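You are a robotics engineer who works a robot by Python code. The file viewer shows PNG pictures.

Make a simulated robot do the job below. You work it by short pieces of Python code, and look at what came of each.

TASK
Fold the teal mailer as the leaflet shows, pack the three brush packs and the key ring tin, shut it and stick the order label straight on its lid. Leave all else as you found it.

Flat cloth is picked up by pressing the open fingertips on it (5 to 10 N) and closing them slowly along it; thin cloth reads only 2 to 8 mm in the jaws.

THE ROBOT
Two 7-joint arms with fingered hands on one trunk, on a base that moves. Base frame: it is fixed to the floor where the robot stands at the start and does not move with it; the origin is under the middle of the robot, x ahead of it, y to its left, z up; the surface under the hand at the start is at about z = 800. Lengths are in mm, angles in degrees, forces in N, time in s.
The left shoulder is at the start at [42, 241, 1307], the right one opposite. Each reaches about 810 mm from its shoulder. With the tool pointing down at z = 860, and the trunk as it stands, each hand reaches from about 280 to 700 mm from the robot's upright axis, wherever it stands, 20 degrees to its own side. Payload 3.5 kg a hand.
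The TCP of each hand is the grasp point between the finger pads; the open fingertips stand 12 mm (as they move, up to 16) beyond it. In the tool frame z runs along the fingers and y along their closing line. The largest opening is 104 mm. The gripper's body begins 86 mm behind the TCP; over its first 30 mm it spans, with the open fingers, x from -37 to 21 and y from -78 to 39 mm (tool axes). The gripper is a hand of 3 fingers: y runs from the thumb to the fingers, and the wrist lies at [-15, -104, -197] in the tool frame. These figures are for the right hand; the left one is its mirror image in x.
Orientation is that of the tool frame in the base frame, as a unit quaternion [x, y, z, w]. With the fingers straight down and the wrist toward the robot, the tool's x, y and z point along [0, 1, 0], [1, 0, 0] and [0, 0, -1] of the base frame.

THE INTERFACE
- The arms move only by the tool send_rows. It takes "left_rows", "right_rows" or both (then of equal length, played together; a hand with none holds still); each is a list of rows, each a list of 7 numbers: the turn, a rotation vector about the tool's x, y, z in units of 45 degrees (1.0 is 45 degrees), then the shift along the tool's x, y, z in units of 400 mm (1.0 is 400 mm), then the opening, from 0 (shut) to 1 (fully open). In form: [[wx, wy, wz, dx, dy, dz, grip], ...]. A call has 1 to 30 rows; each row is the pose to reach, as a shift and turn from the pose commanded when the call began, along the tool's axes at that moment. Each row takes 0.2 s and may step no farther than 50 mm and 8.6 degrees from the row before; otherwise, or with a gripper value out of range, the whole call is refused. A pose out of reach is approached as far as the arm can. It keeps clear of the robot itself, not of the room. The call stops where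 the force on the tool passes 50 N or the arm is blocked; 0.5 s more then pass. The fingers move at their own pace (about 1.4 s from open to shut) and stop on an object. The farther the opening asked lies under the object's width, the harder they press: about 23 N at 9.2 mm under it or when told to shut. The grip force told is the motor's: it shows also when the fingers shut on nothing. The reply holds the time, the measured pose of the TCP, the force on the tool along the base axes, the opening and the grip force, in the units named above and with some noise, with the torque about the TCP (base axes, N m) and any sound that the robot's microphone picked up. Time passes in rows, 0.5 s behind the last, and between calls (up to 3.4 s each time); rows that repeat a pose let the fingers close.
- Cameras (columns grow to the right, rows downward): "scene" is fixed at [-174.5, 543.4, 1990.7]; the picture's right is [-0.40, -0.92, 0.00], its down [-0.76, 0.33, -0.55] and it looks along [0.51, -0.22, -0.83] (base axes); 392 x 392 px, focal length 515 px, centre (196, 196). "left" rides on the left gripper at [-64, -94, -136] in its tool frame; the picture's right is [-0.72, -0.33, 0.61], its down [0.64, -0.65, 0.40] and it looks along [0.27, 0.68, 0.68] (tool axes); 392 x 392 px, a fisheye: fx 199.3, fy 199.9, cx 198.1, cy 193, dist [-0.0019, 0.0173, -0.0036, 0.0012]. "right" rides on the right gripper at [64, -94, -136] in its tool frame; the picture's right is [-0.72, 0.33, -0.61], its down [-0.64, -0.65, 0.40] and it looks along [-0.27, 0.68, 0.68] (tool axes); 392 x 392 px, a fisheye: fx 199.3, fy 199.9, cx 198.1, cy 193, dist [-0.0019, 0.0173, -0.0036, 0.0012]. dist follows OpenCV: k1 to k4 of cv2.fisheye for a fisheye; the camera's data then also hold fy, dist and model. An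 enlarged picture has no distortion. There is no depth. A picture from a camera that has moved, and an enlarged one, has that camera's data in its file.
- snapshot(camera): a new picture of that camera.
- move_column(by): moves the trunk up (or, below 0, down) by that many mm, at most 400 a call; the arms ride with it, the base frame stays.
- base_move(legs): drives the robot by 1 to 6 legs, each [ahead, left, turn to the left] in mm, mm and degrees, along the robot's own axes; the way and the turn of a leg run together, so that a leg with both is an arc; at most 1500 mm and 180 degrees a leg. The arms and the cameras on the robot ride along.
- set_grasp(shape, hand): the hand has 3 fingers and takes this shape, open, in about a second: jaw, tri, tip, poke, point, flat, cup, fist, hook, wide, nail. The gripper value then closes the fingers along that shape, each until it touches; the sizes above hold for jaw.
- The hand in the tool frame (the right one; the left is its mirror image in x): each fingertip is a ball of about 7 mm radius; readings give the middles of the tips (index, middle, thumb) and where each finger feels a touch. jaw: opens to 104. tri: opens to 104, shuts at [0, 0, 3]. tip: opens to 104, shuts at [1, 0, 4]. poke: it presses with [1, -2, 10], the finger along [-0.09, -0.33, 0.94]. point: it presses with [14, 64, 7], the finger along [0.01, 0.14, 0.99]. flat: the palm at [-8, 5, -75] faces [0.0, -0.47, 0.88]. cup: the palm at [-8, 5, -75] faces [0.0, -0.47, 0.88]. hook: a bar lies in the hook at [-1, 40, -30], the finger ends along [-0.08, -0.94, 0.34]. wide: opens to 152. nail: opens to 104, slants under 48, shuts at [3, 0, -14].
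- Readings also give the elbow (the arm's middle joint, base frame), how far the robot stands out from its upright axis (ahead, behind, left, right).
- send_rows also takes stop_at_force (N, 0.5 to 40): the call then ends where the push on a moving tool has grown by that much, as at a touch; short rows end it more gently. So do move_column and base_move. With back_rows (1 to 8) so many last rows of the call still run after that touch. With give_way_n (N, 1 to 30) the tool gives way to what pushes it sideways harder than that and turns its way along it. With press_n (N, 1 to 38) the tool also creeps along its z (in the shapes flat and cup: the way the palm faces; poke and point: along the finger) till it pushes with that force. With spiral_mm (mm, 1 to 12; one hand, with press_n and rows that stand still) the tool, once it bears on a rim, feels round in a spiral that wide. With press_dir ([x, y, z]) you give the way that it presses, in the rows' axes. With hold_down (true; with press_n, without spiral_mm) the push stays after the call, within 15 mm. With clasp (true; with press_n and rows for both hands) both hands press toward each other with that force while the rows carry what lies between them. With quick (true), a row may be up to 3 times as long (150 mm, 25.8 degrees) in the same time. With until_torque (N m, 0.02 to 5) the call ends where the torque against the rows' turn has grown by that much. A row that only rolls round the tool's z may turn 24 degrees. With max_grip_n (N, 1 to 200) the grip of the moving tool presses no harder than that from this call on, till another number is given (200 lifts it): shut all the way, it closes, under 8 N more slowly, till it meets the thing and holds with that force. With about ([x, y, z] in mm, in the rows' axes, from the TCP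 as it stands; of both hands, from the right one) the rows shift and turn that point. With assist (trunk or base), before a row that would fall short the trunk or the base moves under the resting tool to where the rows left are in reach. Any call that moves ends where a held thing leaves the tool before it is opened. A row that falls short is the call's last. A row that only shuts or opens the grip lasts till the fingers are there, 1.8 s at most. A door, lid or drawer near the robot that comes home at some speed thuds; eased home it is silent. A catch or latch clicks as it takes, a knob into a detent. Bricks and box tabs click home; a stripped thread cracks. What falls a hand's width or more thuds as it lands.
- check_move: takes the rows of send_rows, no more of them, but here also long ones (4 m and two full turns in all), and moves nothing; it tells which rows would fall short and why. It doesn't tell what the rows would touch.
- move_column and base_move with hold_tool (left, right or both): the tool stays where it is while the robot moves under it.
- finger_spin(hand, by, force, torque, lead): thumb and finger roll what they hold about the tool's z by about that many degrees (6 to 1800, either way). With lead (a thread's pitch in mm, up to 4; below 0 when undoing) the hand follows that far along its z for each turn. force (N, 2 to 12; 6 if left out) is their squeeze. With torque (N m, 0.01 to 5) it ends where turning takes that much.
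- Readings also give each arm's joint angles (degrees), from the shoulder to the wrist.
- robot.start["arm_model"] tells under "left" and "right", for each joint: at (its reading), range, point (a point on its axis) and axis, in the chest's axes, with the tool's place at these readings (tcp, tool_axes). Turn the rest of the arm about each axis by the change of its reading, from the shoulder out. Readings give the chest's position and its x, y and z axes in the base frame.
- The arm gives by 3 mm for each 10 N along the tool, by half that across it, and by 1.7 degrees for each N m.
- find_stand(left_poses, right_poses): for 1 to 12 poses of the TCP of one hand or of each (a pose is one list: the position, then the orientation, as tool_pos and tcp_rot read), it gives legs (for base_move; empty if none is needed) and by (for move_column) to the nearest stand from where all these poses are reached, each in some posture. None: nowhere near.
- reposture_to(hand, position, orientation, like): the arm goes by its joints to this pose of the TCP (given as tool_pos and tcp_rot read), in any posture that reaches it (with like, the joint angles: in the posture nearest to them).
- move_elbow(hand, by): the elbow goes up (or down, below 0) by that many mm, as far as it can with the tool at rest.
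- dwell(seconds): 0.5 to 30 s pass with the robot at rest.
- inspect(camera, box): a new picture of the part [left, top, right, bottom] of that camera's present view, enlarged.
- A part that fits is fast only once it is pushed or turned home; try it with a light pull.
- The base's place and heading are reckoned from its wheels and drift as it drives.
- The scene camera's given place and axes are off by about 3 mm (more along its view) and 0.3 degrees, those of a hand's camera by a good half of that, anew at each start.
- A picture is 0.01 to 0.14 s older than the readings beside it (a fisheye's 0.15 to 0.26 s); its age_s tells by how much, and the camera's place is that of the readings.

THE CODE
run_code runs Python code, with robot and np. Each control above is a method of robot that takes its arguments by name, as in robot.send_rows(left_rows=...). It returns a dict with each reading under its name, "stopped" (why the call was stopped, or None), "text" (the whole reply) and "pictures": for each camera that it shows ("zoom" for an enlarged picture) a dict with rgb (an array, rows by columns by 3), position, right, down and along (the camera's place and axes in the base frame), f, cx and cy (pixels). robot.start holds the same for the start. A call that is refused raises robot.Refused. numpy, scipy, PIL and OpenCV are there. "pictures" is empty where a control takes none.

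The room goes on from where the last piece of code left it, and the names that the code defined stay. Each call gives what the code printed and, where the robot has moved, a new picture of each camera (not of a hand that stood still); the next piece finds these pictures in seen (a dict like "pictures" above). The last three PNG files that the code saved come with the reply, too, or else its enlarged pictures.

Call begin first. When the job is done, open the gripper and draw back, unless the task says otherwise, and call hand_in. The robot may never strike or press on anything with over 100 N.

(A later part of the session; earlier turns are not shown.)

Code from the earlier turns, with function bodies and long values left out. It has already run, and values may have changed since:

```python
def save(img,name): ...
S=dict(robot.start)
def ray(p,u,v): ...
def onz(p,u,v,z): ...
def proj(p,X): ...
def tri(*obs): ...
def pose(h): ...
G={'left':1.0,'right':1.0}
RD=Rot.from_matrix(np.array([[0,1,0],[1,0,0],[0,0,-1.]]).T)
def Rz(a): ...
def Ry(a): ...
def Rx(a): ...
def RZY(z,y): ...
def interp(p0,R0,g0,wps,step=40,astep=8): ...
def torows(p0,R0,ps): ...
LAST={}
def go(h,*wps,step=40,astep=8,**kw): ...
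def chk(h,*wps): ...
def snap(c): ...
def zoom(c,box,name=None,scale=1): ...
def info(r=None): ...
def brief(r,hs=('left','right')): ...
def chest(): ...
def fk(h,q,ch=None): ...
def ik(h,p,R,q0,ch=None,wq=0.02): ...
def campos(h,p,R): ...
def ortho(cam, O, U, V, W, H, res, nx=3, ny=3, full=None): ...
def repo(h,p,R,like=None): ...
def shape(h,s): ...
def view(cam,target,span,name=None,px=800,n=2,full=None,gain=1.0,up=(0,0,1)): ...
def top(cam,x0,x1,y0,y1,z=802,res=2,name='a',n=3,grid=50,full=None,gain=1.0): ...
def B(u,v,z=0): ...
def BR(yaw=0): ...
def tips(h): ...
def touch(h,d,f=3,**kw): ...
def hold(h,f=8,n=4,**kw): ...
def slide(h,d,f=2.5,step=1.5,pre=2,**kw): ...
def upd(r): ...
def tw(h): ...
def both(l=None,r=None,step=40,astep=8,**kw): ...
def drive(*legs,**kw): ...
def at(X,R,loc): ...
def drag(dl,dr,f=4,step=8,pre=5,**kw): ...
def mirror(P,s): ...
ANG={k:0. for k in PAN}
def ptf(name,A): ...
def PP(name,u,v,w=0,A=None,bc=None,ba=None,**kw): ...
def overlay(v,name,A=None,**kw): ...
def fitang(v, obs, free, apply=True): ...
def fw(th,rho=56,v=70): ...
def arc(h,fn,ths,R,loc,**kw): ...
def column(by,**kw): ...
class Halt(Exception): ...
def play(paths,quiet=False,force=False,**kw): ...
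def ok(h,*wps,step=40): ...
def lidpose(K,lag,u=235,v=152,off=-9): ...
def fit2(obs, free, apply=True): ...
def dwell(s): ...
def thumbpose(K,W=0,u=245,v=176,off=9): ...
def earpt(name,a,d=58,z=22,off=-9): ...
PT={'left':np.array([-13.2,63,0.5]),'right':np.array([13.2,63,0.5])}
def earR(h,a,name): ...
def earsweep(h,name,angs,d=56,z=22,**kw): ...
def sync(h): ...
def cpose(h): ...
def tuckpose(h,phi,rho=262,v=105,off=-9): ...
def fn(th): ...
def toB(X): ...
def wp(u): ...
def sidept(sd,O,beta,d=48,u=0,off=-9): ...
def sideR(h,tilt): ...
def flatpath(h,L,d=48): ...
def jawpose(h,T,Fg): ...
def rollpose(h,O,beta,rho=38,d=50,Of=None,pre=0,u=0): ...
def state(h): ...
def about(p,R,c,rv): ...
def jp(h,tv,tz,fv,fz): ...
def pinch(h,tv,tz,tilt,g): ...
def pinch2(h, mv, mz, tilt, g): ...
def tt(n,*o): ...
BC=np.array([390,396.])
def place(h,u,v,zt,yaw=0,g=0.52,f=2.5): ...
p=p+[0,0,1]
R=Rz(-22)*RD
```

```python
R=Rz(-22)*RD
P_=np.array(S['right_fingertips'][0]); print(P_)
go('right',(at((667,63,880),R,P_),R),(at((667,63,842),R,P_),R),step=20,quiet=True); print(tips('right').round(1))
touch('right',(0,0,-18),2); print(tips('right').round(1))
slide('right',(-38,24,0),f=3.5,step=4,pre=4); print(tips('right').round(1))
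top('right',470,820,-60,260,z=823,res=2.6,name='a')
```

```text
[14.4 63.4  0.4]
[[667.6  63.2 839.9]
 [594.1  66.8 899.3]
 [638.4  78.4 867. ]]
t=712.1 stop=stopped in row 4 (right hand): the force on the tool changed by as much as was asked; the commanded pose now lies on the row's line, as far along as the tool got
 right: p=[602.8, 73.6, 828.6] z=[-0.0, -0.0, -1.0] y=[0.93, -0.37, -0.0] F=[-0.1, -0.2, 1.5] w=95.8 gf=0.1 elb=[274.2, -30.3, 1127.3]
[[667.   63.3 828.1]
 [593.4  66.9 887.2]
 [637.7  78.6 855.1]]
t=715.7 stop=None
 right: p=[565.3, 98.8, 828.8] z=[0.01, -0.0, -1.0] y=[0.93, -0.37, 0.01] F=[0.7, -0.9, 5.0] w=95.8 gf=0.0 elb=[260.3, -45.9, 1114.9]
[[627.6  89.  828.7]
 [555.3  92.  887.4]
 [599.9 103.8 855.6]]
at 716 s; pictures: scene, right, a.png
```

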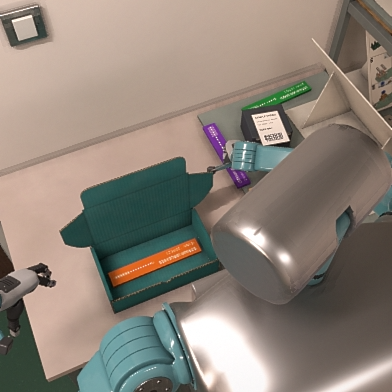

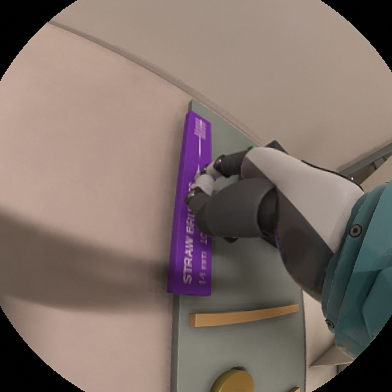

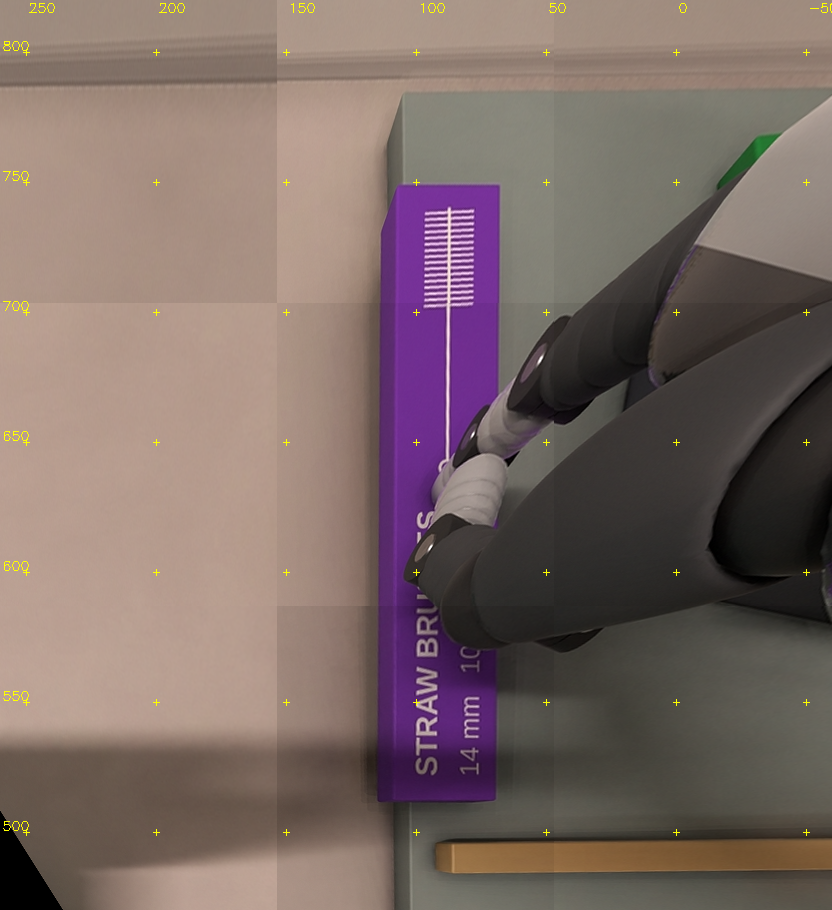

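```python
p,R=pose('right')
go('right',(p+[0,0,15],R),step=8,quiet=True)
go('right',(p+[-10,-10,60],R),((500,70,980),Rz(-35)*RD),step=30,quiet=True)
shape('right','jaw'); info()
c0,C0=chest(); print(c0,C0.round(3))
def stand(bx,by,hd,dz):
    b=np.array(S['robot x, y, heading']); Rr=Rz(hd-b[2]).as_matrix()
    c=Rr@(c0-[b[0],b[1],0])+[bx,by,dz]
    return c,Rr@C0
def segd(P,a,b):
    t=np.clip((P-a)@(b-a)/((b-a)@(b-a)),0,1); return np.linalg.norm(P-a-t*(b-a))
def boardclear(pts):
    E=[np.array([x,-199-(1075-z)*0.56,z]) for x in np.linspace(300,715,30) for z in np.linspace(900,1075,8)]
    return min(min(segd(e,pts[0],pts[3]),segd(e,pts[3],pts[5])) for e in E)
q0=np.array(S['right_joint angles'],float)
for st in [(27,289,0,-70),(27,289,0,-110),(27,289,10,-70),(27,250,20,-70),(27,220,20,-100),(27,200,25,-100)]:
    ch=stand(*st); print(st)
    for p,yaw in [((590,88,822),-90),((590,88,900),-90),((759,-112,822),5.5),((759,-112,930),5.5),((398,360,827),0)]:
        q,e1,e2=ik('right',np.array(p,float),Rz(yaw)*RD,[30,15,-20,70,0,-90,60],ch)
        pts=fk('right',q,ch)[2]
        print('  ',p,yaw,np.round(q),round(e1,1),round(e2,1),'elbow',np.round(pts[3]),'sh-wr',round(np.linalg.norm(pts[5]-pts[1])),'board',round(boardclear(pts)))
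```

```text
right jaw [[6.0, 59.8, 3.0], [-10.8, 54.2, 4.2], [2.5, -53.6, 3.7]] 97.2
    left_joint angles: [-16.7, 48.5, 37.5, 123.3, -94.2, 89.4, 141.3]
    left_elbow: [-5.1, 765.1, 1112.1]
    right_joint angles: [60.1, 37.1, -68.3, 105.7, 27.0, -98.9, 91.3]
    right_elbow: [253.1, -114.1, 1156.6]
    trunk travel left (down, up): [-388.0, 366.0]
    robot x, y, heading: [-12.6, 288.9, -0.2]
    stands out: [576.0, 240.0, 555.0, 472.0]
    chest position: [13.9, 288.9, 1293.4]
[  13.9  288.9 1293.4] [[ 1.   0.   0.1]
 [-0.   1.  -0. ]
 [-0.1  0.   1. ]]
(27, 289, 0, -70)
   (590, 88, 822) -90 [  53.   -7.  -25.   43.  -20. -103.  108.] 0.0 0.0 elbow [ 314.   95. 1045.] sh-wr 561 board 296
   (590, 88, 900) -90 [  53.   -8.  -19.   57.  -29. -115.   97.] 0.0 0.0 elbow [ 315.   99. 1049.] sh-wr 538 board 299
   (759, -112, 822) 5.5 [ 67.  16.  -8.  11.  33. -34. -31.] 40.9 8.2 elbow [ 344.  -34. 1117.] sh-wr 583 board 104
   (759, -112, 930) 5.5 [ 78.  17.  -3.  11.  23. -47. -28.] 20.9 5.2 elbow [ 357.  -40. 1170.] sh-wr 583 board 90
   (398, 360, 827) 0 [ 26.  -4. -65.  99. -15. -96.  62.] 0.0 0.0 elbow [195.  94. 949.] sh-wr 419 board 332
(27, 289, 0, -110)
   (590, 88, 822) -90 [  53.   -6.  -25.   51.  -22. -110.  103.] 0.0 0.0 elbow [ 314.   91. 1005.] sh-wr 548 board 297
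   (590, 88, 900) -90 [  54.  -16.   -5.   61.  -47. -115.   86.] 0.0 0.0 elbow [ 313.  131. 1018.] sh-wr 530 board 330
   (759, -112, 822) 5.5 [ 71.  17.  -7.  11.  31. -39. -30.] 31.5 6.9 elbow [ 350.  -37. 1096.] sh-wr 583 board 102
   (759, -112, 930) 5.5 [ 82.  17.   1.  11.  18. -52. -28.] 17.4 4.6 elbow [ 360.  -41. 1150.] sh-wr 583 board 88
   (398, 360, 827) 0 [  29.   -5.  -65.  104.  -13. -103.   61.] 0.0 0.0 elbow [211. 100. 918.] sh-wr 402 board 339
(27, 289, 10, -70)
   (590, 88, 822) -90 [  42.    4.  -18.   64.  -22. -112.  104.] 0.0 0.0 elbow [ 318.   84. 1000.] sh-wr 521 board 292
   (590, 88, 900) -90 [  43.   -9.    2.   75.  -50. -115.   83.] 0.0 0.0 elbow [ 314.  141. 1010.] sh-wr 496 board 339
   (759, -112, 822) 5.5 [ 65.  27.   2.  11.  32. -39. -35.] 18.3 4.0 elbow [ 381.  -35. 1117.] sh-wr 583 board 94
   (759, -112, 930) 5.5 [ 76.  29.   4.  12.  23. -54. -31.] 1.5 0.4 elbow [ 394.  -42. 1171.] sh-wr 583 board 82
   (398, 360, 827) 0 [  24.    3.  -61.  107.  -16. -101.   67.] 0.0 0.0 elbow [226.  86. 942.] sh-wr 391 board 319
(27, 250, 20, -70)
   (590, 88, 822) -90 [  34.    1.   -2.   76.  -36. -115.   98.] 0.0 0.0 elbow [318.  92. 974.] sh-wr 494 board 298
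   (590, 88, 900) -90 [  39.  -11.   13.   85.  -60. -115.   78.] 0.0 0.0 elbow [317. 154. 995.] sh-wr 467 board 337
   (759, -112, 822) 5.5 [ 48.  38.  -0.  34.  39. -50. -22.] 0.0 0.0 elbow [ 389.  -72. 1070.] sh-wr 572 board 82
   (759, -112, 930) 5.5 [ 47.  43.   2.  54.  36. -68. -12.] 0.0 0.0 elbow [ 384.  -95. 1081.] sh-wr 543 board 81
   (398, 360, 827) 0 [  23.    4.  -58.  107.  -19. -105.   71.] 0.0 0.0 elbow [256.  80. 941.] sh-wr 391 board 302
(27, 220, 20, -100)
   (590, 88, 822) -90 [  37.   -8.    5.   76.  -49. -115.   92.] 0.0 0.0 elbow [315. 108. 957.] sh-wr 492 board 299
   (590, 88, 900) -90 [  44.  -18.   16.   84.  -68. -115.   76.] 0.0 0.0 elbow [319. 158. 988.] sh-wr 471 board 322
   (759, -112, 822) 5.5 [ 44.  39.  -4.  48.  37. -57. -10.] 0.0 0.0 elbow [ 378. -108. 1029.] sh-wr 553 board 82
   (759, -112, 930) 5.5 [ 49.  43.  -2.  61.  36. -73.  -5.] 0.0 0.0 elbow [ 387. -123. 1054.] sh-wr 530 board 71
   (398, 360, 827) 0 [  29.   -1.  -60.  104.  -16. -110.   72.] 0.0 0.0 elbow [275.  84. 925.] sh-wr 401 board 294
(27, 200, 25, -100)
   (590, 88, 822) -90 [  35.   -9.   10.   80.  -53. -115.   90.] 0.0 0.0 elbow [315. 113. 951.] sh-wr 480 board 295
   (590, 88, 900) -90 [  43.  -18.   20.   88.  -71. -115.   74.] 0.0 0.0 elbow [321. 161. 984.] sh-wr 458 board 314
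   (759, -112, 822) 5.5 [ 33.  44.   1.  58.  39. -58.  -3.] 0.0 0.0 elbow [ 377. -133. 1016.] sh-wr 535 board 82
   (759, -112, 930) 5.5 [ 39.  47.   4.  69.  37. -75.  -0.] 0.0 0.0 elbow [ 390. -144. 1043.] sh-wr 510 board 58
   (398, 360, 827) 0 [  28.   -1.  -57.  104.  -18. -111.   73.] 0.0 0.0 elbow [283.  84. 924.] sh-wr 402 board 286
at 722 s; pictures: scene, right
```

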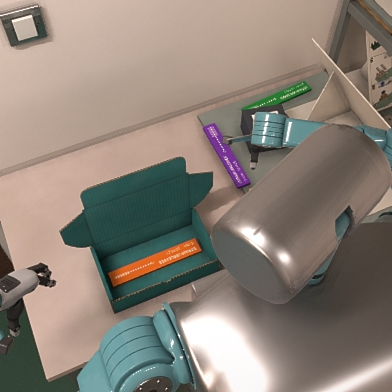

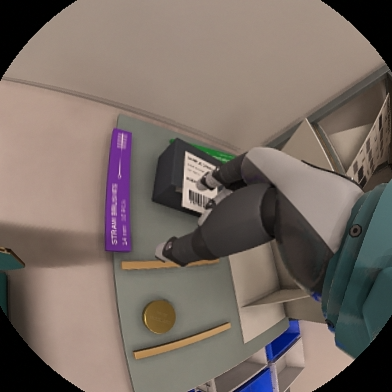

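```python
go('right',((430,-20,1010),Rz(-55)*RD,0.55),step=30)
drive([38,0,0],[0,0,10])
column(-65)
info()
v=view('left',B(0,0,90),480,'b'); overlay(v,'b',ANG)
top('right',470,820,-60,260,z=823,res=2.6,name='a')
```

```text
t=725.2 stop=None
 right: p=[429.9, -19.7, 1009.5] z=[0.01, 0.0, -1.0] y=[0.57, -0.82, 0.0] F=[0.3, -0.7, 0.1] w=59.3 gf=4.1 elb=[203.7, -175.2, 1174.0]
t=727.1 stop=None
 left: p=[268.9, 725.7, 1027.8] z=[0.0, -0.0, -1.0] y=[0.76, -0.65, 0.0] F=[-0.9, -0.4, 0.5] w=97.9 gf=0.0 elb=[-52.0, 759.9, 1108.6]
 right: p=[514.4, 62.3, 1010.5] z=[0.0, 0.0, -1.0] y=[0.71, -0.7, 0.0] F=[0.3, 0.0, 0.3] w=57.5 gf=0.0 elb=[316.2, -130.2, 1169.9]
[26.0, 290.3, 9.4]
t=728.5 stop=None
 left: p=[268.9, 725.7, 964.4] z=[0.01, -0.0, -1.0] y=[0.76, -0.65, 0.01] F=[-1.0, -0.3, -0.2] w=97.9 gf=0.1 elb=[-58.8, 758.9, 1054.5]
 right: p=[514.4, 61.5, 944.9] z=[0.01, 0.0, -1.0] y=[0.71, -0.7, 0.0] F=[0.1, -0.7, 0.1] w=57.5 gf=0.0 elb=[322.6, -129.1, 1100.4]
[65.2, 294.4, 1230.1]
    left_joint angles: [-20.3, 48.8, 41.0, 125.4, -92.5, 87.2, 140.7]
    left_elbow: [-58.8, 758.9, 1054.5]
    right_joint angles: [53.5, 51.7, -57.6, 124.2, 30.9, -114.9, 105.7]
    right_elbow: [322.6, -129.1, 1100.4]
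    trunk travel left (down, up): [-322.0, 432.0]
    robot x, y, heading: [25.9, 290.3, 9.4]
    stands out: [490.0, 240.0, 556.0, 534.0]
    chest position: [65.2, 294.4, 1230.1]
at 730 s; pictures: scene, right, left, b.png, a.png
```

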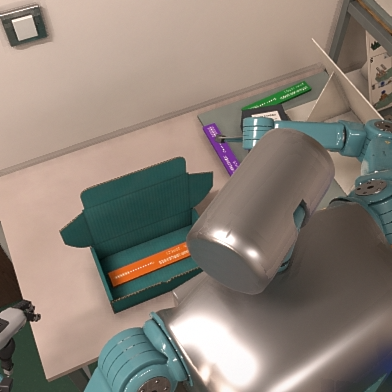

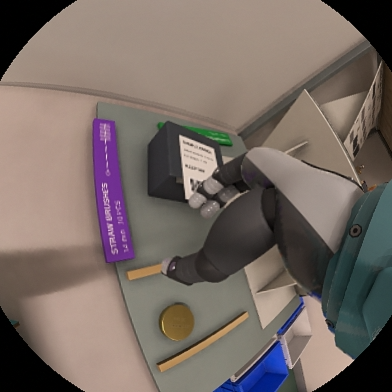

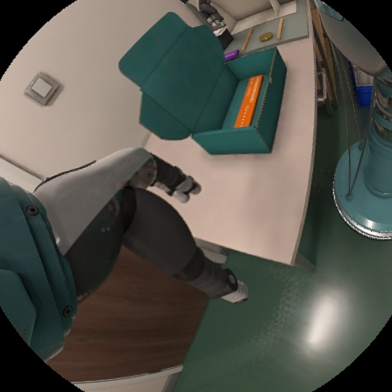

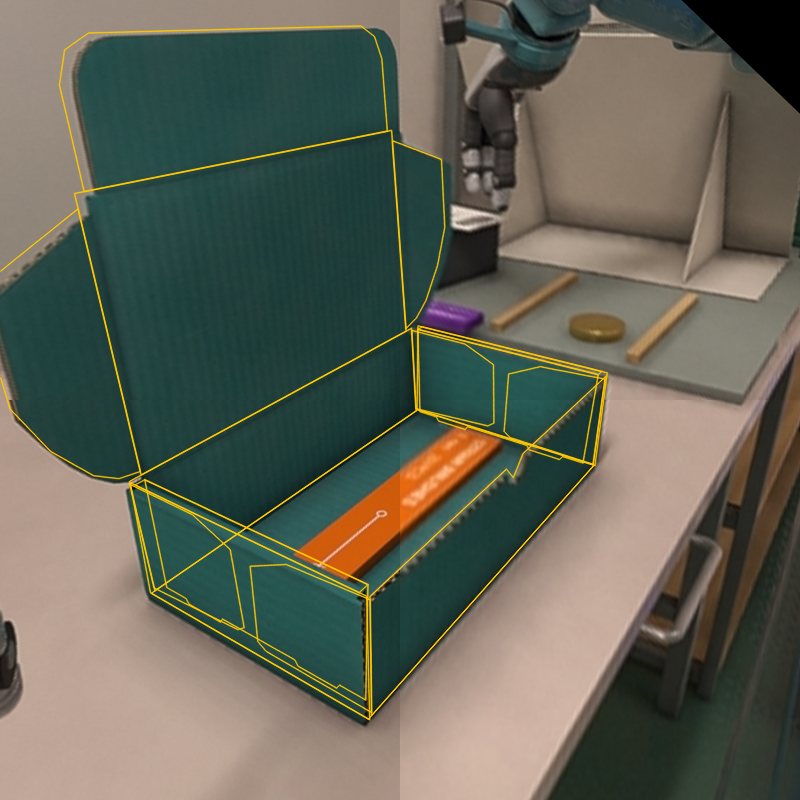

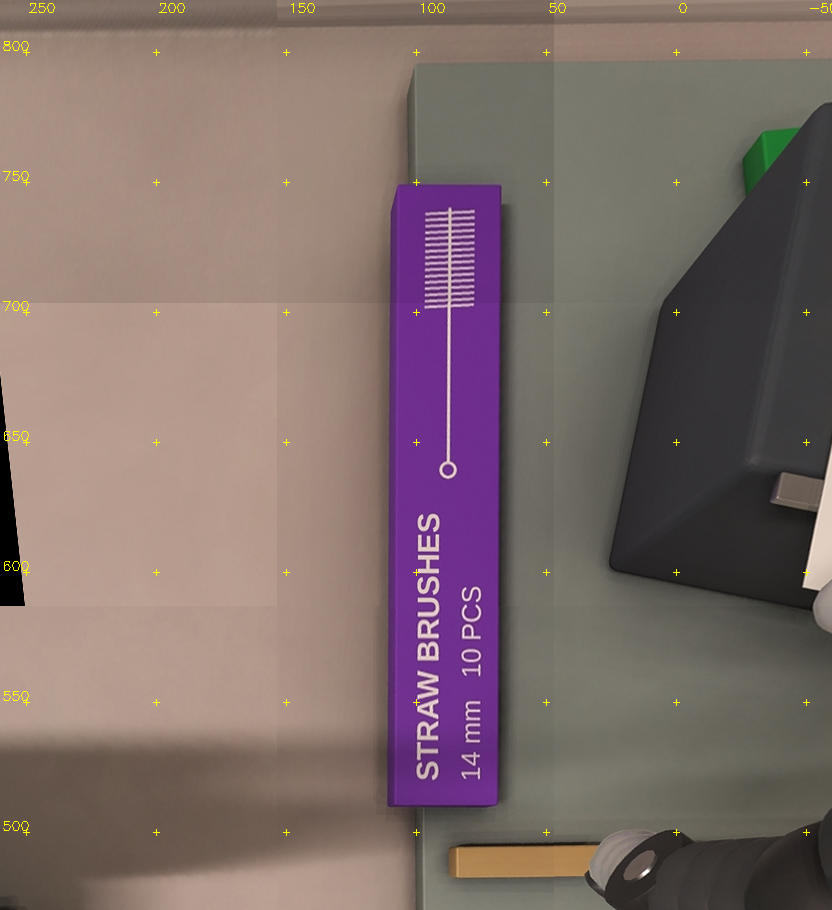

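```python
print(ok('right',((600,88,920),Rz(-60)*RD),((625,88,880),Rz(-90)*RD),((625,88,822),)))
go('right',((610,88,920),Rz(-55)*RD,0.52),step=25); info()
go('right',((625,88,885),Rz(-75)*RD),step=20,astep=5); info()
v=view('left',(480,200,1000),420,'b')
v=view('scene',(500,170,1000),420,'a')
```

```text
ok
t=733.6 stop=None
 right: p=[609.4, 90.1, 920.4] z=[-0.01, -0.0, -1.0] y=[0.58, -0.82, -0.0] F=[-0.1, -0.4, 0.2] w=53.8 gf=0.0 elb=[368.5, -53.1, 1087.9]
    left_joint angles: [-20.3, 48.8, 41.0, 125.3, -92.6, 87.1, 140.6]
    left_elbow: [-58.8, 758.9, 1054.5]
    right_joint angles: [60.4, 35.2, -58.9, 93.1, 25.3, -110.5, 102.3]
    right_elbow: [368.5, -53.1, 1087.9]
    right joints allow a turn about the tool's z of: [90.0, -190.0]
    trunk travel left (down, up): [-322.0, 432.0]
    robot x, y, heading: [26.0, 290.3, 9.4]
    stands out: [581.0, 240.0, 556.0, 471.0]
    chest position: [66.3, 294.8, 1231.3]
t=734.8 stop=None
 right: p=[625.8, 87.6, 883.5] z=[-0.0, 0.0, -1.0] y=[0.26, -0.97, -0.0] F=[-0.7, -0.1, 0.3] w=53.8 gf=0.1 elb=[381.8, -5.8, 1079.8]
    left_joint angles: [-20.2, 48.9, 41.4, 125.6, -92.3, 87.4, 140.9]
    left_elbow: [-58.7, 763.5, 1054.1]
    right_joint angles: [61.3, 25.7, -58.1, 74.5, 23.1, -113.1, 115.1]
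    right_elbow: [381.8, -5.8, 1079.8]
    right joints allow a turn about the tool's z of: [50.0, -190.0]
    trunk travel left (down, up): [-322.0, 432.0]
    robot x, y, heading: [26.0, 290.3, 9.4]
    stands out: [629.0, 240.0, 556.0, 427.0]
    chest position: [66.7, 294.5, 1228.5]
at 736 s; pictures: scene, right, b.png, a.png
```

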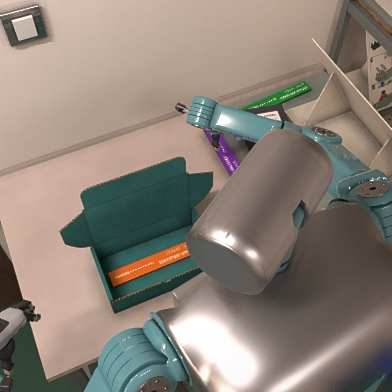

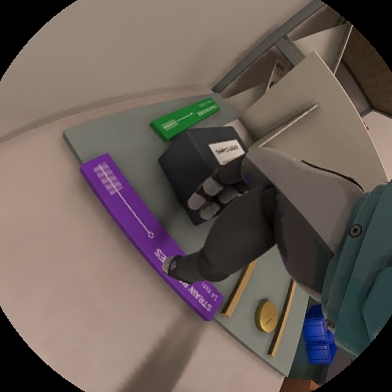

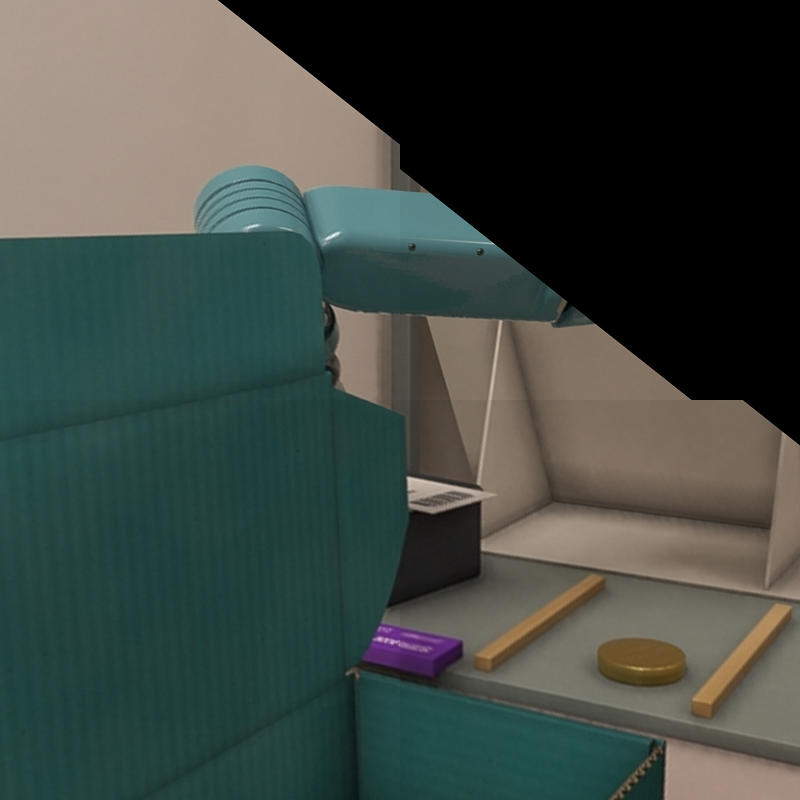

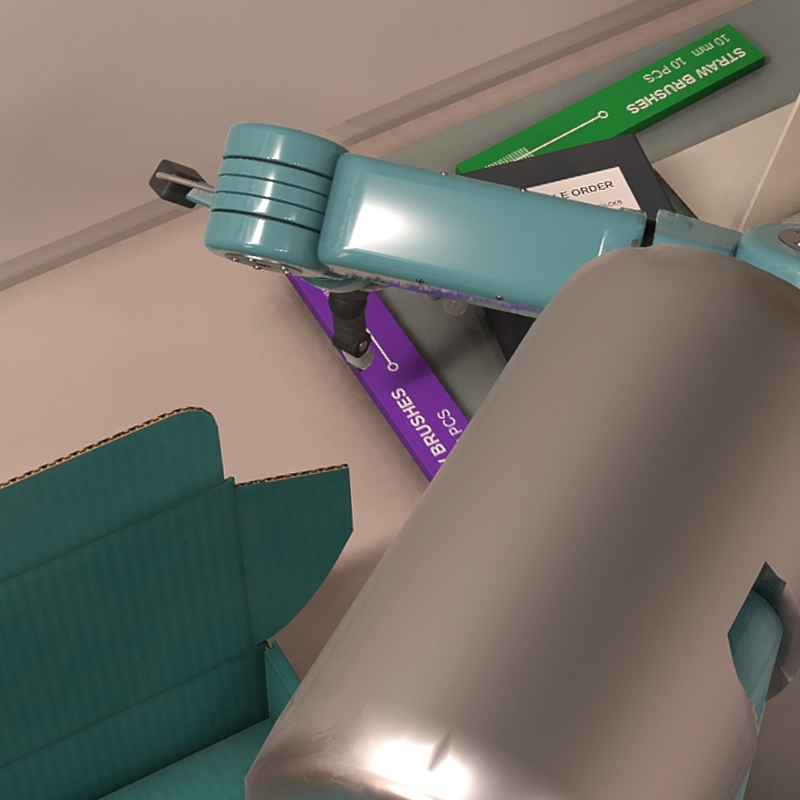

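```python
R=Rz(-90.3)*RD
go('right',((630,88,850),R,0.52),step=15,astep=5)
go('right',((630,88,822),R),step=8,stop_at_force=3); print(tips('right').round(1))
p,_=cpose('right')
if LAST['r']['stopped']: p=p+[0,0,1.5]
go('right',(p,R,0.42),(p,R,0.42),quiet=True)
go('right',(p,R,0.0),(p,R,0.0),(p,R,0.0),max_grip_n=10); print(tips('right').round(1), S['right_touch'])
```

```text
t=739.1 stop=None
 right: p=[630.2, 88.2, 849.0] z=[-0.0, 0.0, -1.0] y=[-0.01, -1.0, 0.0] F=[-0.5, -0.3, -0.1] w=53.8 gf=0.1 elb=[386.0, 34.8, 1072.5]
t=741.0 stop=stopped in row 4 (right hand): the force on the tool changed by as much as was asked; the commanded pose now lies on the row's line, as far along as the tool got
 right: p=[630.6, 88.2, 824.7] z=[-0.0, -0.0, -1.0] y=[-0.0, -1.0, 0.0] F=[0.8, 0.8, 1.9] w=53.8 gf=0.0 elb=[383.4, 48.0, 1067.5]
[[636.5  54.2 821. ]
 [619.8  54.2 820.2]
 [630.8 123.1 822.8]]
t=743.2 stop=None
 right: p=[630.4, 87.8, 825.9] z=[-0.0, 0.0, -1.0] y=[-0.0, -1.0, 0.0] F=[0.1, 0.0, 0.7] w=34.9 gf=9.3 elb=[387.5, 46.5, 1064.6]
[[636.2  64.1 822.1]
 [618.7  62.5 822. ]
 [630.4 113.9 822.9]] [[6.6, 19.2, 4.1], [-10.5, 19.1, 3.9], [-0.2, -19.9, 2.9]]
at 743 s; pictures: scene, right
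```

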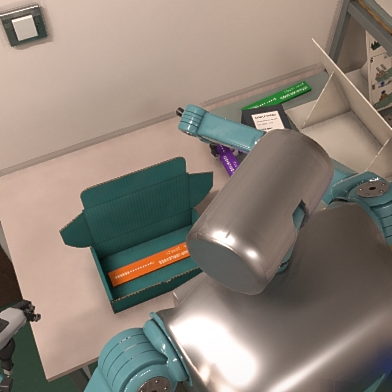

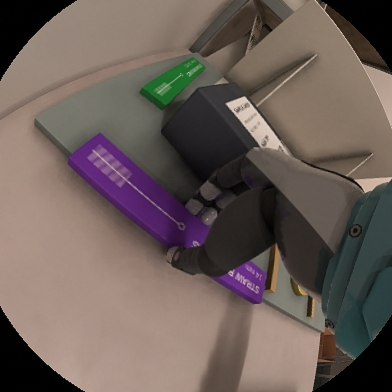

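```python
p,R=cpose('right')
go('right',(p+[0,0,12],),step=4); print(S['right_touch'],S['right_fingertips'])
view('right',tips('right').mean(0),120,'a',n=1)
view('left',(560,90,830),200,'b',n=1)
```

```text
t=746.2 stop=None
 right: p=[630.9, 87.7, 837.0] z=[-0.0, 0.0, -1.0] y=[-0.0, -1.0, 0.0] F=[0.9, -0.4, -1.1] w=35.1 gf=9.9 elb=[384.8, 38.8, 1068.8]
[[6.7, 19.5, 3.9], [-10.7, 19.2, 4.3], [-0.6, -19.5, 2.4]] [[5.9, 23.7, 3.8], [-11.6, 25.3, 3.9], [-0.1, -26.1, 3.0]]
at 747 s; pictures: scene, right, a.png, b.png
```

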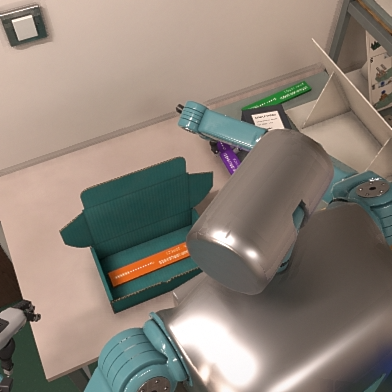

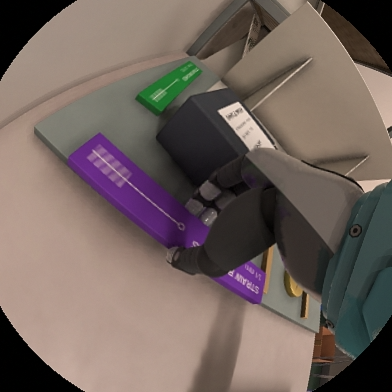

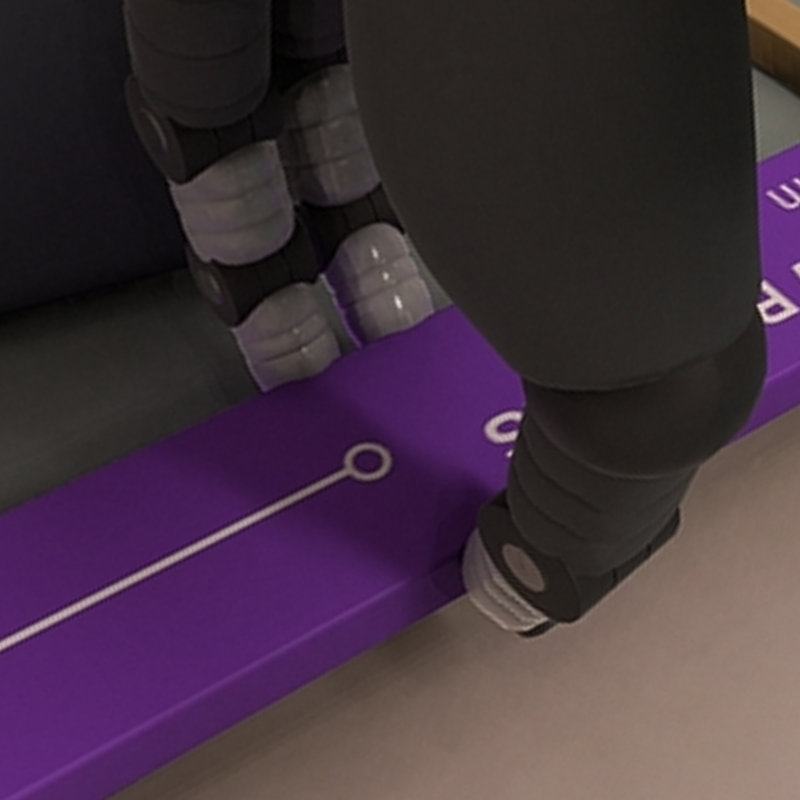

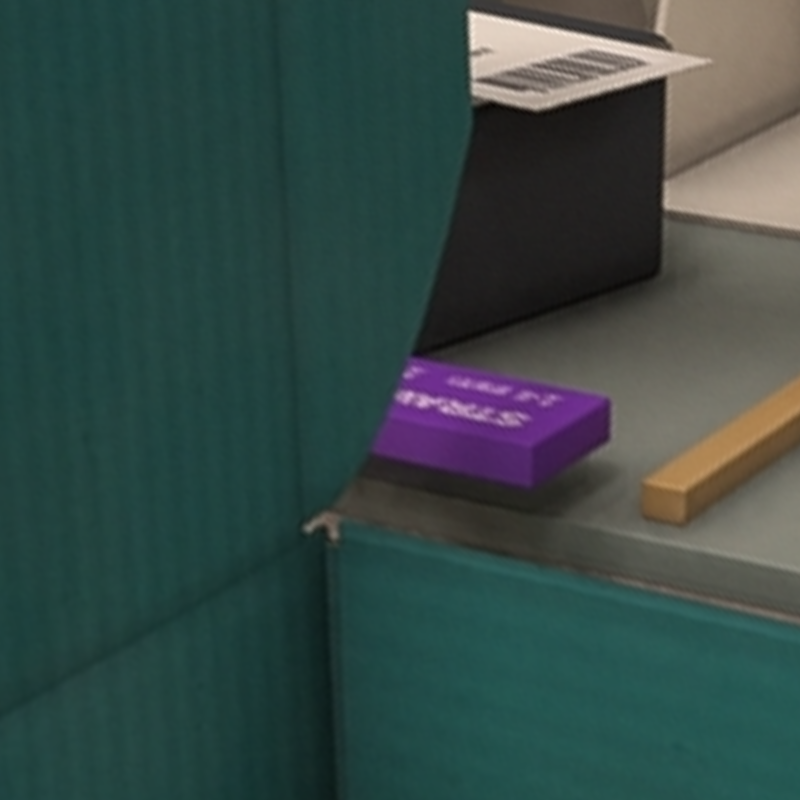

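```python
go('right',((630,95,875),Rz(-85)*RD),((615,100,905),Rz(-65)*RD),step=12,astep=4)
column(100)
go('right',((560,80,960),Rz(-30)*RD),step=20,astep=5); info()
```

```text
t=751.4 stop=None
 right: p=[614.9, 99.9, 904.4] z=[0.0, 0.0, -1.0] y=[0.42, -0.91, 0.0] F=[-0.7, -0.1, -0.8] w=35.7 gf=10.3 elb=[372.8, -22.8, 1073.0]
t=753.1 stop=None
 left: p=[268.7, 727.1, 1062.2] z=[0.0, -0.0, -1.0] y=[0.76, -0.65, 0.0] F=[-0.5, -0.2, -0.1] w=97.9 gf=0.0 elb=[-61.1, 768.3, 1157.8]
 right: p=[614.3, 98.7, 1004.2] z=[0.01, 0.0, -1.0] y=[0.42, -0.91, 0.0] F=[-0.1, -0.9, 0.5] w=35.7 gf=9.8 elb=[331.5, 39.4, 1127.9]
[45.1, 290.7, 1328.0]
t=755.3 stop=None
 right: p=[560.0, 81.2, 960.3] z=[-0.01, -0.0, -1.0] y=[0.87, -0.5, -0.01] F=[-0.2, -0.4, -0.4] w=35.7 gf=10.3 elb=[258.0, -59.4, 1096.6]
    left_joint angles: [-19.7, 52.1, 36.3, 122.3, -92.7, 85.2, 141.7]
    left_elbow: [-60.8, 770.8, 1159.6]
    right_joint angles: [27.2, 30.9, -31.0, 104.4, 4.6, -95.8, 67.5]
    right_elbow: [258.0, -59.4, 1096.6]
    right joints allow a turn about the tool's z of: [130.0, -180.0]
    trunk travel left (down, up): [-422.0, 332.0]
    robot x, y, heading: [26.0, 290.3, 9.4]
    stands out: [540.0, 240.0, 561.0, 458.0]
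    chest position: [44.7, 290.7, 1328.1]
at 755 s; pictures: scene, right, left
```

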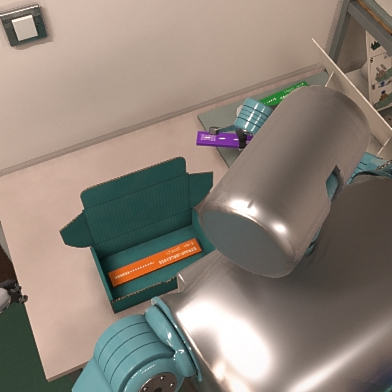

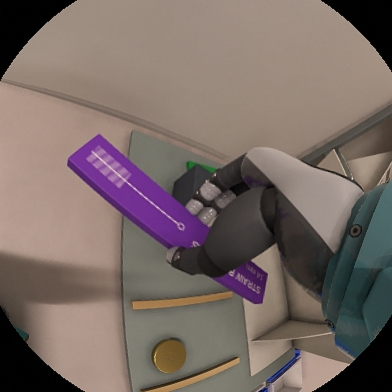

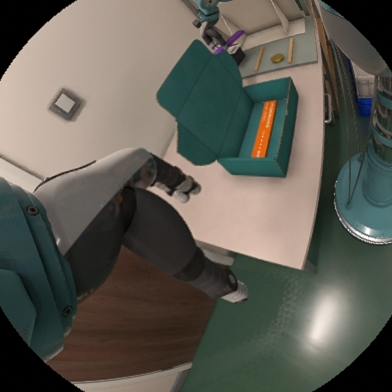

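```python
go('right',((530,55,945),Rz(-18)*RD),((450,55,930),Rz(-12)*RD),step=20,astep=5); info()
go('right',((385,60,925),Rz(-8)*RD),((378,150,925),RD),((385,398,915),RD),step=25,astep=5); info()
top('right',290,490,240,560,z=815.5,res=3,name='a')
pp,_=pose('right')
top('right',290,490,240,560,z=pp[2]-2.5,res=3,name='b')
```

```text
t=759.3 stop=None
 right: p=[448.9, 55.1, 930.0] z=[-0.0, 0.0, -1.0] y=[0.98, -0.21, -0.0] F=[-0.8, 0.4, 0.1] w=35.0 gf=9.6 elb=[165.2, -151.5, 1117.6]
    left_joint angles: [-19.7, 52.1, 36.3, 122.3, -92.6, 85.2, 141.7]
    left_elbow: [-61.5, 768.3, 1158.8]
    right_joint angles: [2.4, 48.6, -27.4, 127.0, 8.2, -81.2, 66.6]
    right_elbow: [165.2, -151.5, 1117.6]
    right joints allow a turn about the tool's z of: [70.0, -250.0]
    trunk travel left (down, up): [-422.0, 332.0]
    robot x, y, heading: [25.9, 290.3, 9.4]
    stands out: [433.0, 240.0, 561.0, 534.0]
    chest position: [45.4, 291.1, 1327.9]
t=763.2 stop=None
 right: p=[384.6, 398.8, 915.8] z=[-0.0, -0.0, -1.0] y=[1.0, -0.0, -0.0] F=[-0.4, 0.2, -0.3] w=34.4 gf=10.0 elb=[208.0, 121.8, 1049.1]
    left_joint angles: [-19.7, 52.1, 36.3, 122.3, -92.7, 85.2, 141.7]
    left_elbow: [-61.5, 768.3, 1158.8]
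    right_joint angles: [22.3, -3.9, -62.3, 97.0, -19.7, -97.3, 67.6]
    right_elbow: [208.0, 121.8, 1049.1]
    right joints allow a turn about the tool's z of: [0.0, -200.0]
    trunk travel left (down, up): [-422.0, 332.0]
    robot x, y, heading: [26.0, 290.3, 9.4]
    stands out: [431.0, 240.0, 561.0, 300.0]
    chest position: [45.6, 291.1, 1328.0]
at 765 s; pictures: scene, right, a.png, b.png
```

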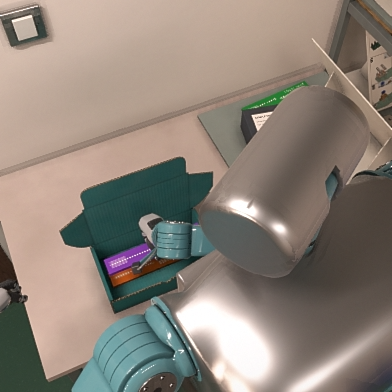

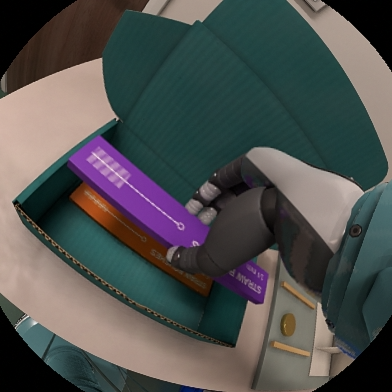

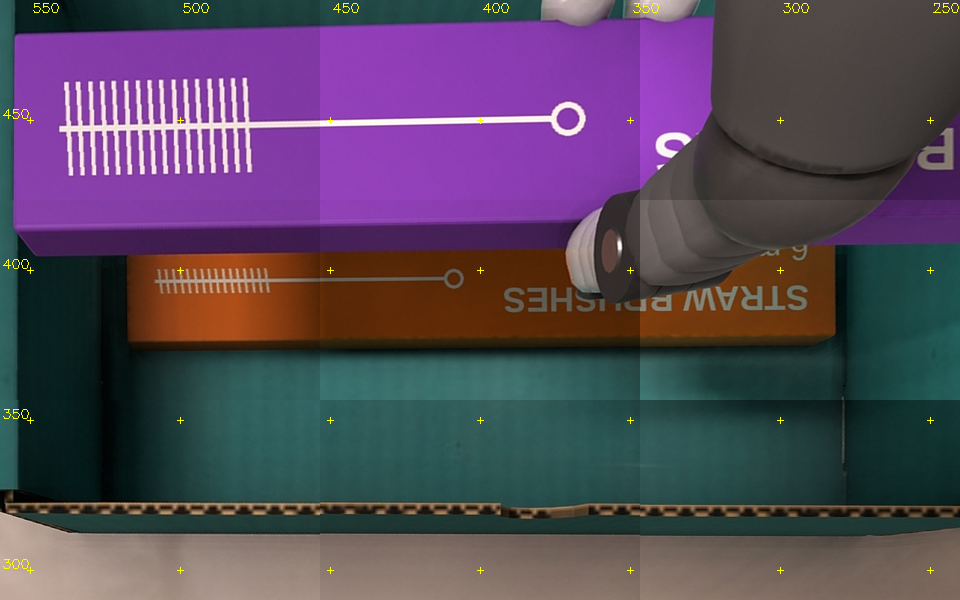

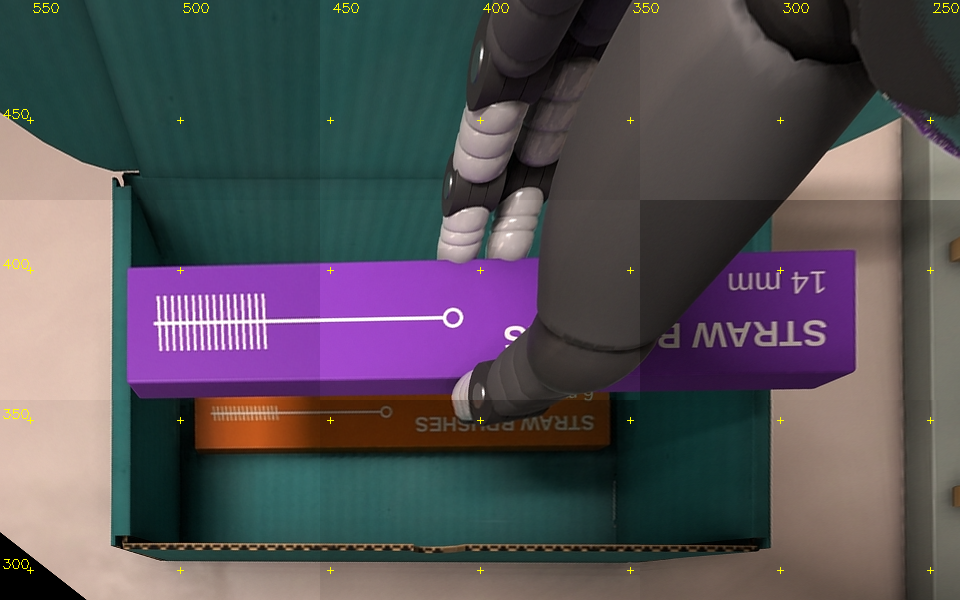

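```python
BC[1]=399.5
p=place('right',8,1,829,yaw=-0.6)
def release(h,g=0.47):
    p,R=pose(h); p=p+[0,0,0.7]
    go(h,(p,R,g),(p,R,g),(p,R,g),quiet=True)
    go(h,(p+[0,0,25],),step=8,quiet=True)
    go(h,((p[0]-8,p[1],925),),step=30,quiet=True)
release('right')
go('right',(B(-10,-20,140),RD),quiet=True)
top('right',290,490,240,560,z=827.5,res=3,name='a')
```

```text
t=770.3 stop=None
 right: p=[397.6, 401.0, 841.8] z=[-0.0, -0.0, -1.0] y=[1.0, -0.0, -0.0] F=[-0.3, 0.2, -0.3] w=33.6 gf=9.4 elb=[234.3, 113.9, 1059.4]
t=772.0 stop=stopped in row 4 (right hand): the force on the tool changed by as much as was asked; the commanded pose now lies on the row's line, as far along as the tool got
 right: p=[397.0, 400.3, 826.8] z=[-0.0, -0.0, -1.0] y=[1.0, -0.0, -0.0] F=[0.0, -0.3, 0.4] w=33.5 gf=9.9 elb=[231.0, 116.0, 1059.2]
at 777 s; pictures: scene, right, a.png
```

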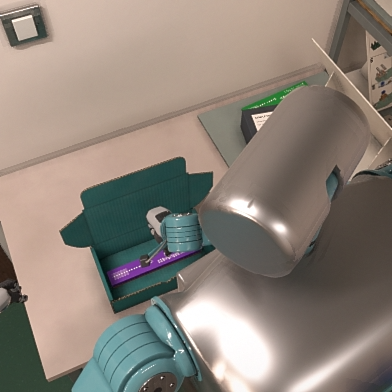

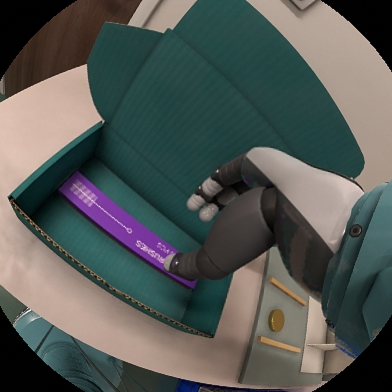

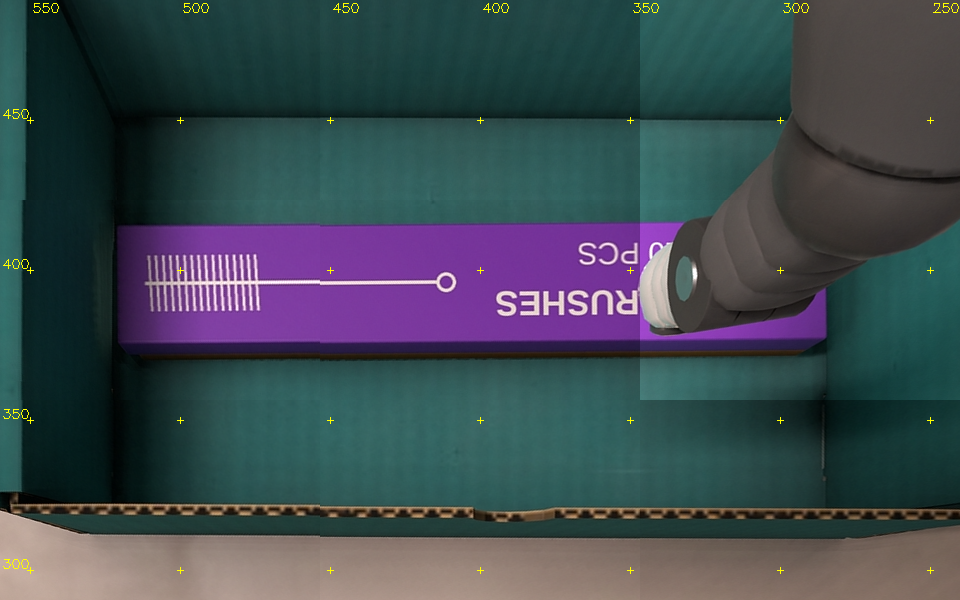

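```python
go('right',((396,402,880),RD,0.5),((396,402,840),),step=25,quiet=True)
go('right',((396,402,828),),step=6,quiet=True)
p,R=cpose('right')
go('right',(p,R,0.42),(p,R,0.0),(p,R,0.0),(p,R,0.0),max_grip_n=8,quiet=True)
go('right',(p+[0,0,3],),(p+[1,-3.5,3],),(p+[1,-3.5,0],),step=2)
release('right')
go('right',(B(-10,-20,140),RD),quiet=True)
top('right',290,490,240,560,z=827.5,res=3,name='a')
top('right',290,490,240,560,z=877,res=3,name='b')
```

```text
t=784.8 stop=None
 right: p=[396.6, 399.3, 828.3] z=[-0.0, 0.0, -1.0] y=[1.0, -0.01, -0.0] F=[0.9, -0.3, -0.1] w=33.7 gf=8.2 elb=[237.6, 112.1, 1061.4]
at 790 s; pictures: scene, a.png, b.png
```

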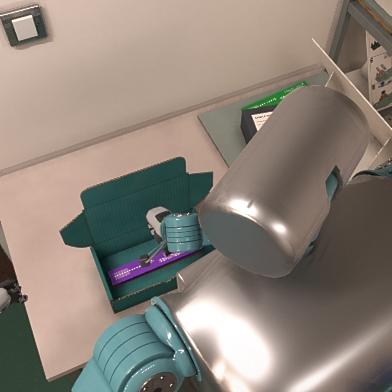

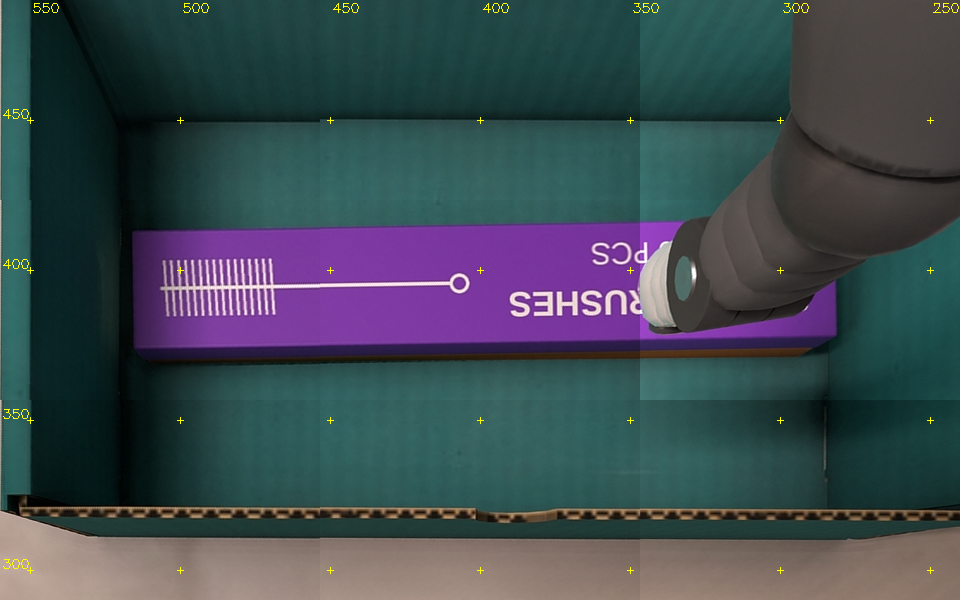

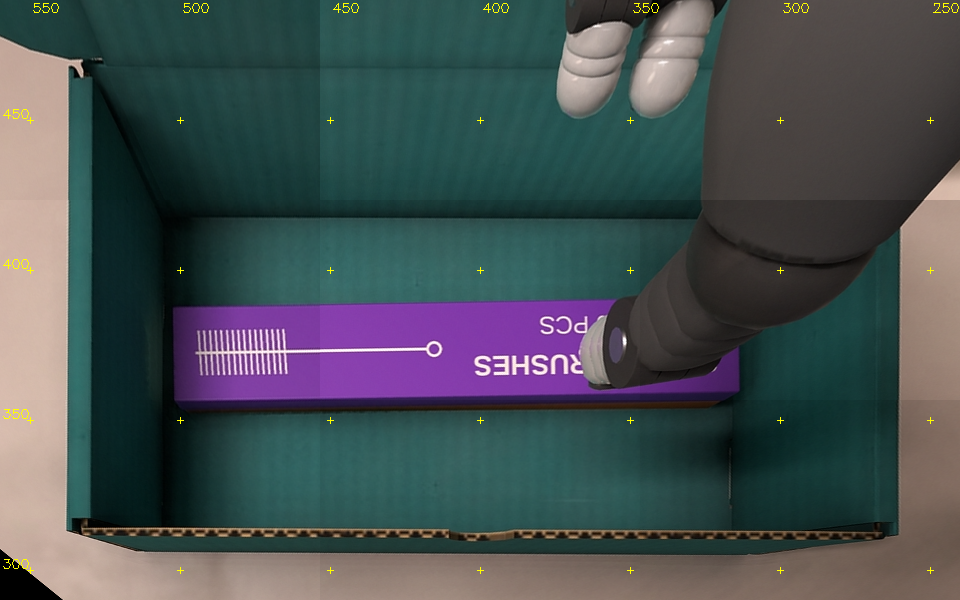

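```python
BC[1]=398.5
go('right',((378,150,945),RD,0.52),((400,70,960),Rz(-10)*RD),((470,40,1030),Rz(-15)*RD),step=35); info()
b=np.array(S['robot x, y, heading'])
d=Rz(-b[2]).apply([27-b[0],250-b[1],0])
drive([d[0],d[1],0],[0,0,20-b[2]]); info()
```

```text
t=795.3 stop=None
 right: p=[468.3, 40.8, 1030.3] z=[0.0, 0.0, -1.0] y=[0.96, -0.26, -0.0] F=[0.4, 0.8, 0.0] w=53.1 gf=0.0 elb=[224.5, -191.5, 1203.8]
    left_joint angles: [-19.7, 52.1, 36.2, 122.3, -92.7, 85.1, 141.7]
    left_elbow: [-60.6, 768.2, 1156.4]
    right_joint angles: [27.3, 64.8, -39.5, 134.8, 28.5, -90.7, 79.2]
    right_elbow: [224.5, -191.5, 1203.8]
    right joints allow a turn about the tool's z of: [30.0, -250.0]
    trunk travel left (down, up): [-422.0, 332.0]
    robot x, y, heading: [26.0, 290.3, 9.4]
    stands out: [453.0, 240.0, 561.0, 579.0]
    chest position: [45.2, 290.4, 1328.0]
t=797.2 stop=None
 left: p=[183.8, 724.8, 1063.3] z=[0.0, -0.0, -1.0] y=[0.87, -0.49, 0.0] F=[-0.4, 1.5, 0.4] w=97.9 gf=0.1 elb=[-147.1, 706.3, 1157.7]
 right: p=[507.0, 87.1, 1028.9] z=[0.0, 0.0, -1.0] y=[1.0, -0.08, 0.0] F=[-0.4, 0.1, -0.5] w=53.1 gf=0.0 elb=[312.3, -185.8, 1206.3]
[29.2, 250.0, 20.3]
    left_joint angles: [-19.7, 52.1, 36.2, 122.3, -92.7, 85.1, 141.7]
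    left_elbow: [-147.1, 706.3, 1157.7]
    right_joint angles: [27.1, 64.9, -39.6, 134.8, 28.3, -90.5, 79.2]
    right_elbow: [312.3, -185.8, 1206.3]
    trunk travel left (down, up): [-422.0, 332.0]
    robot x, y, heading: [29.2, 250.0, 20.3]
    stands out: [453.0, 240.0, 562.0, 579.0]
    chest position: [46.0, 256.6, 1328.3]
at 797 s; pictures: scene, right, left
```

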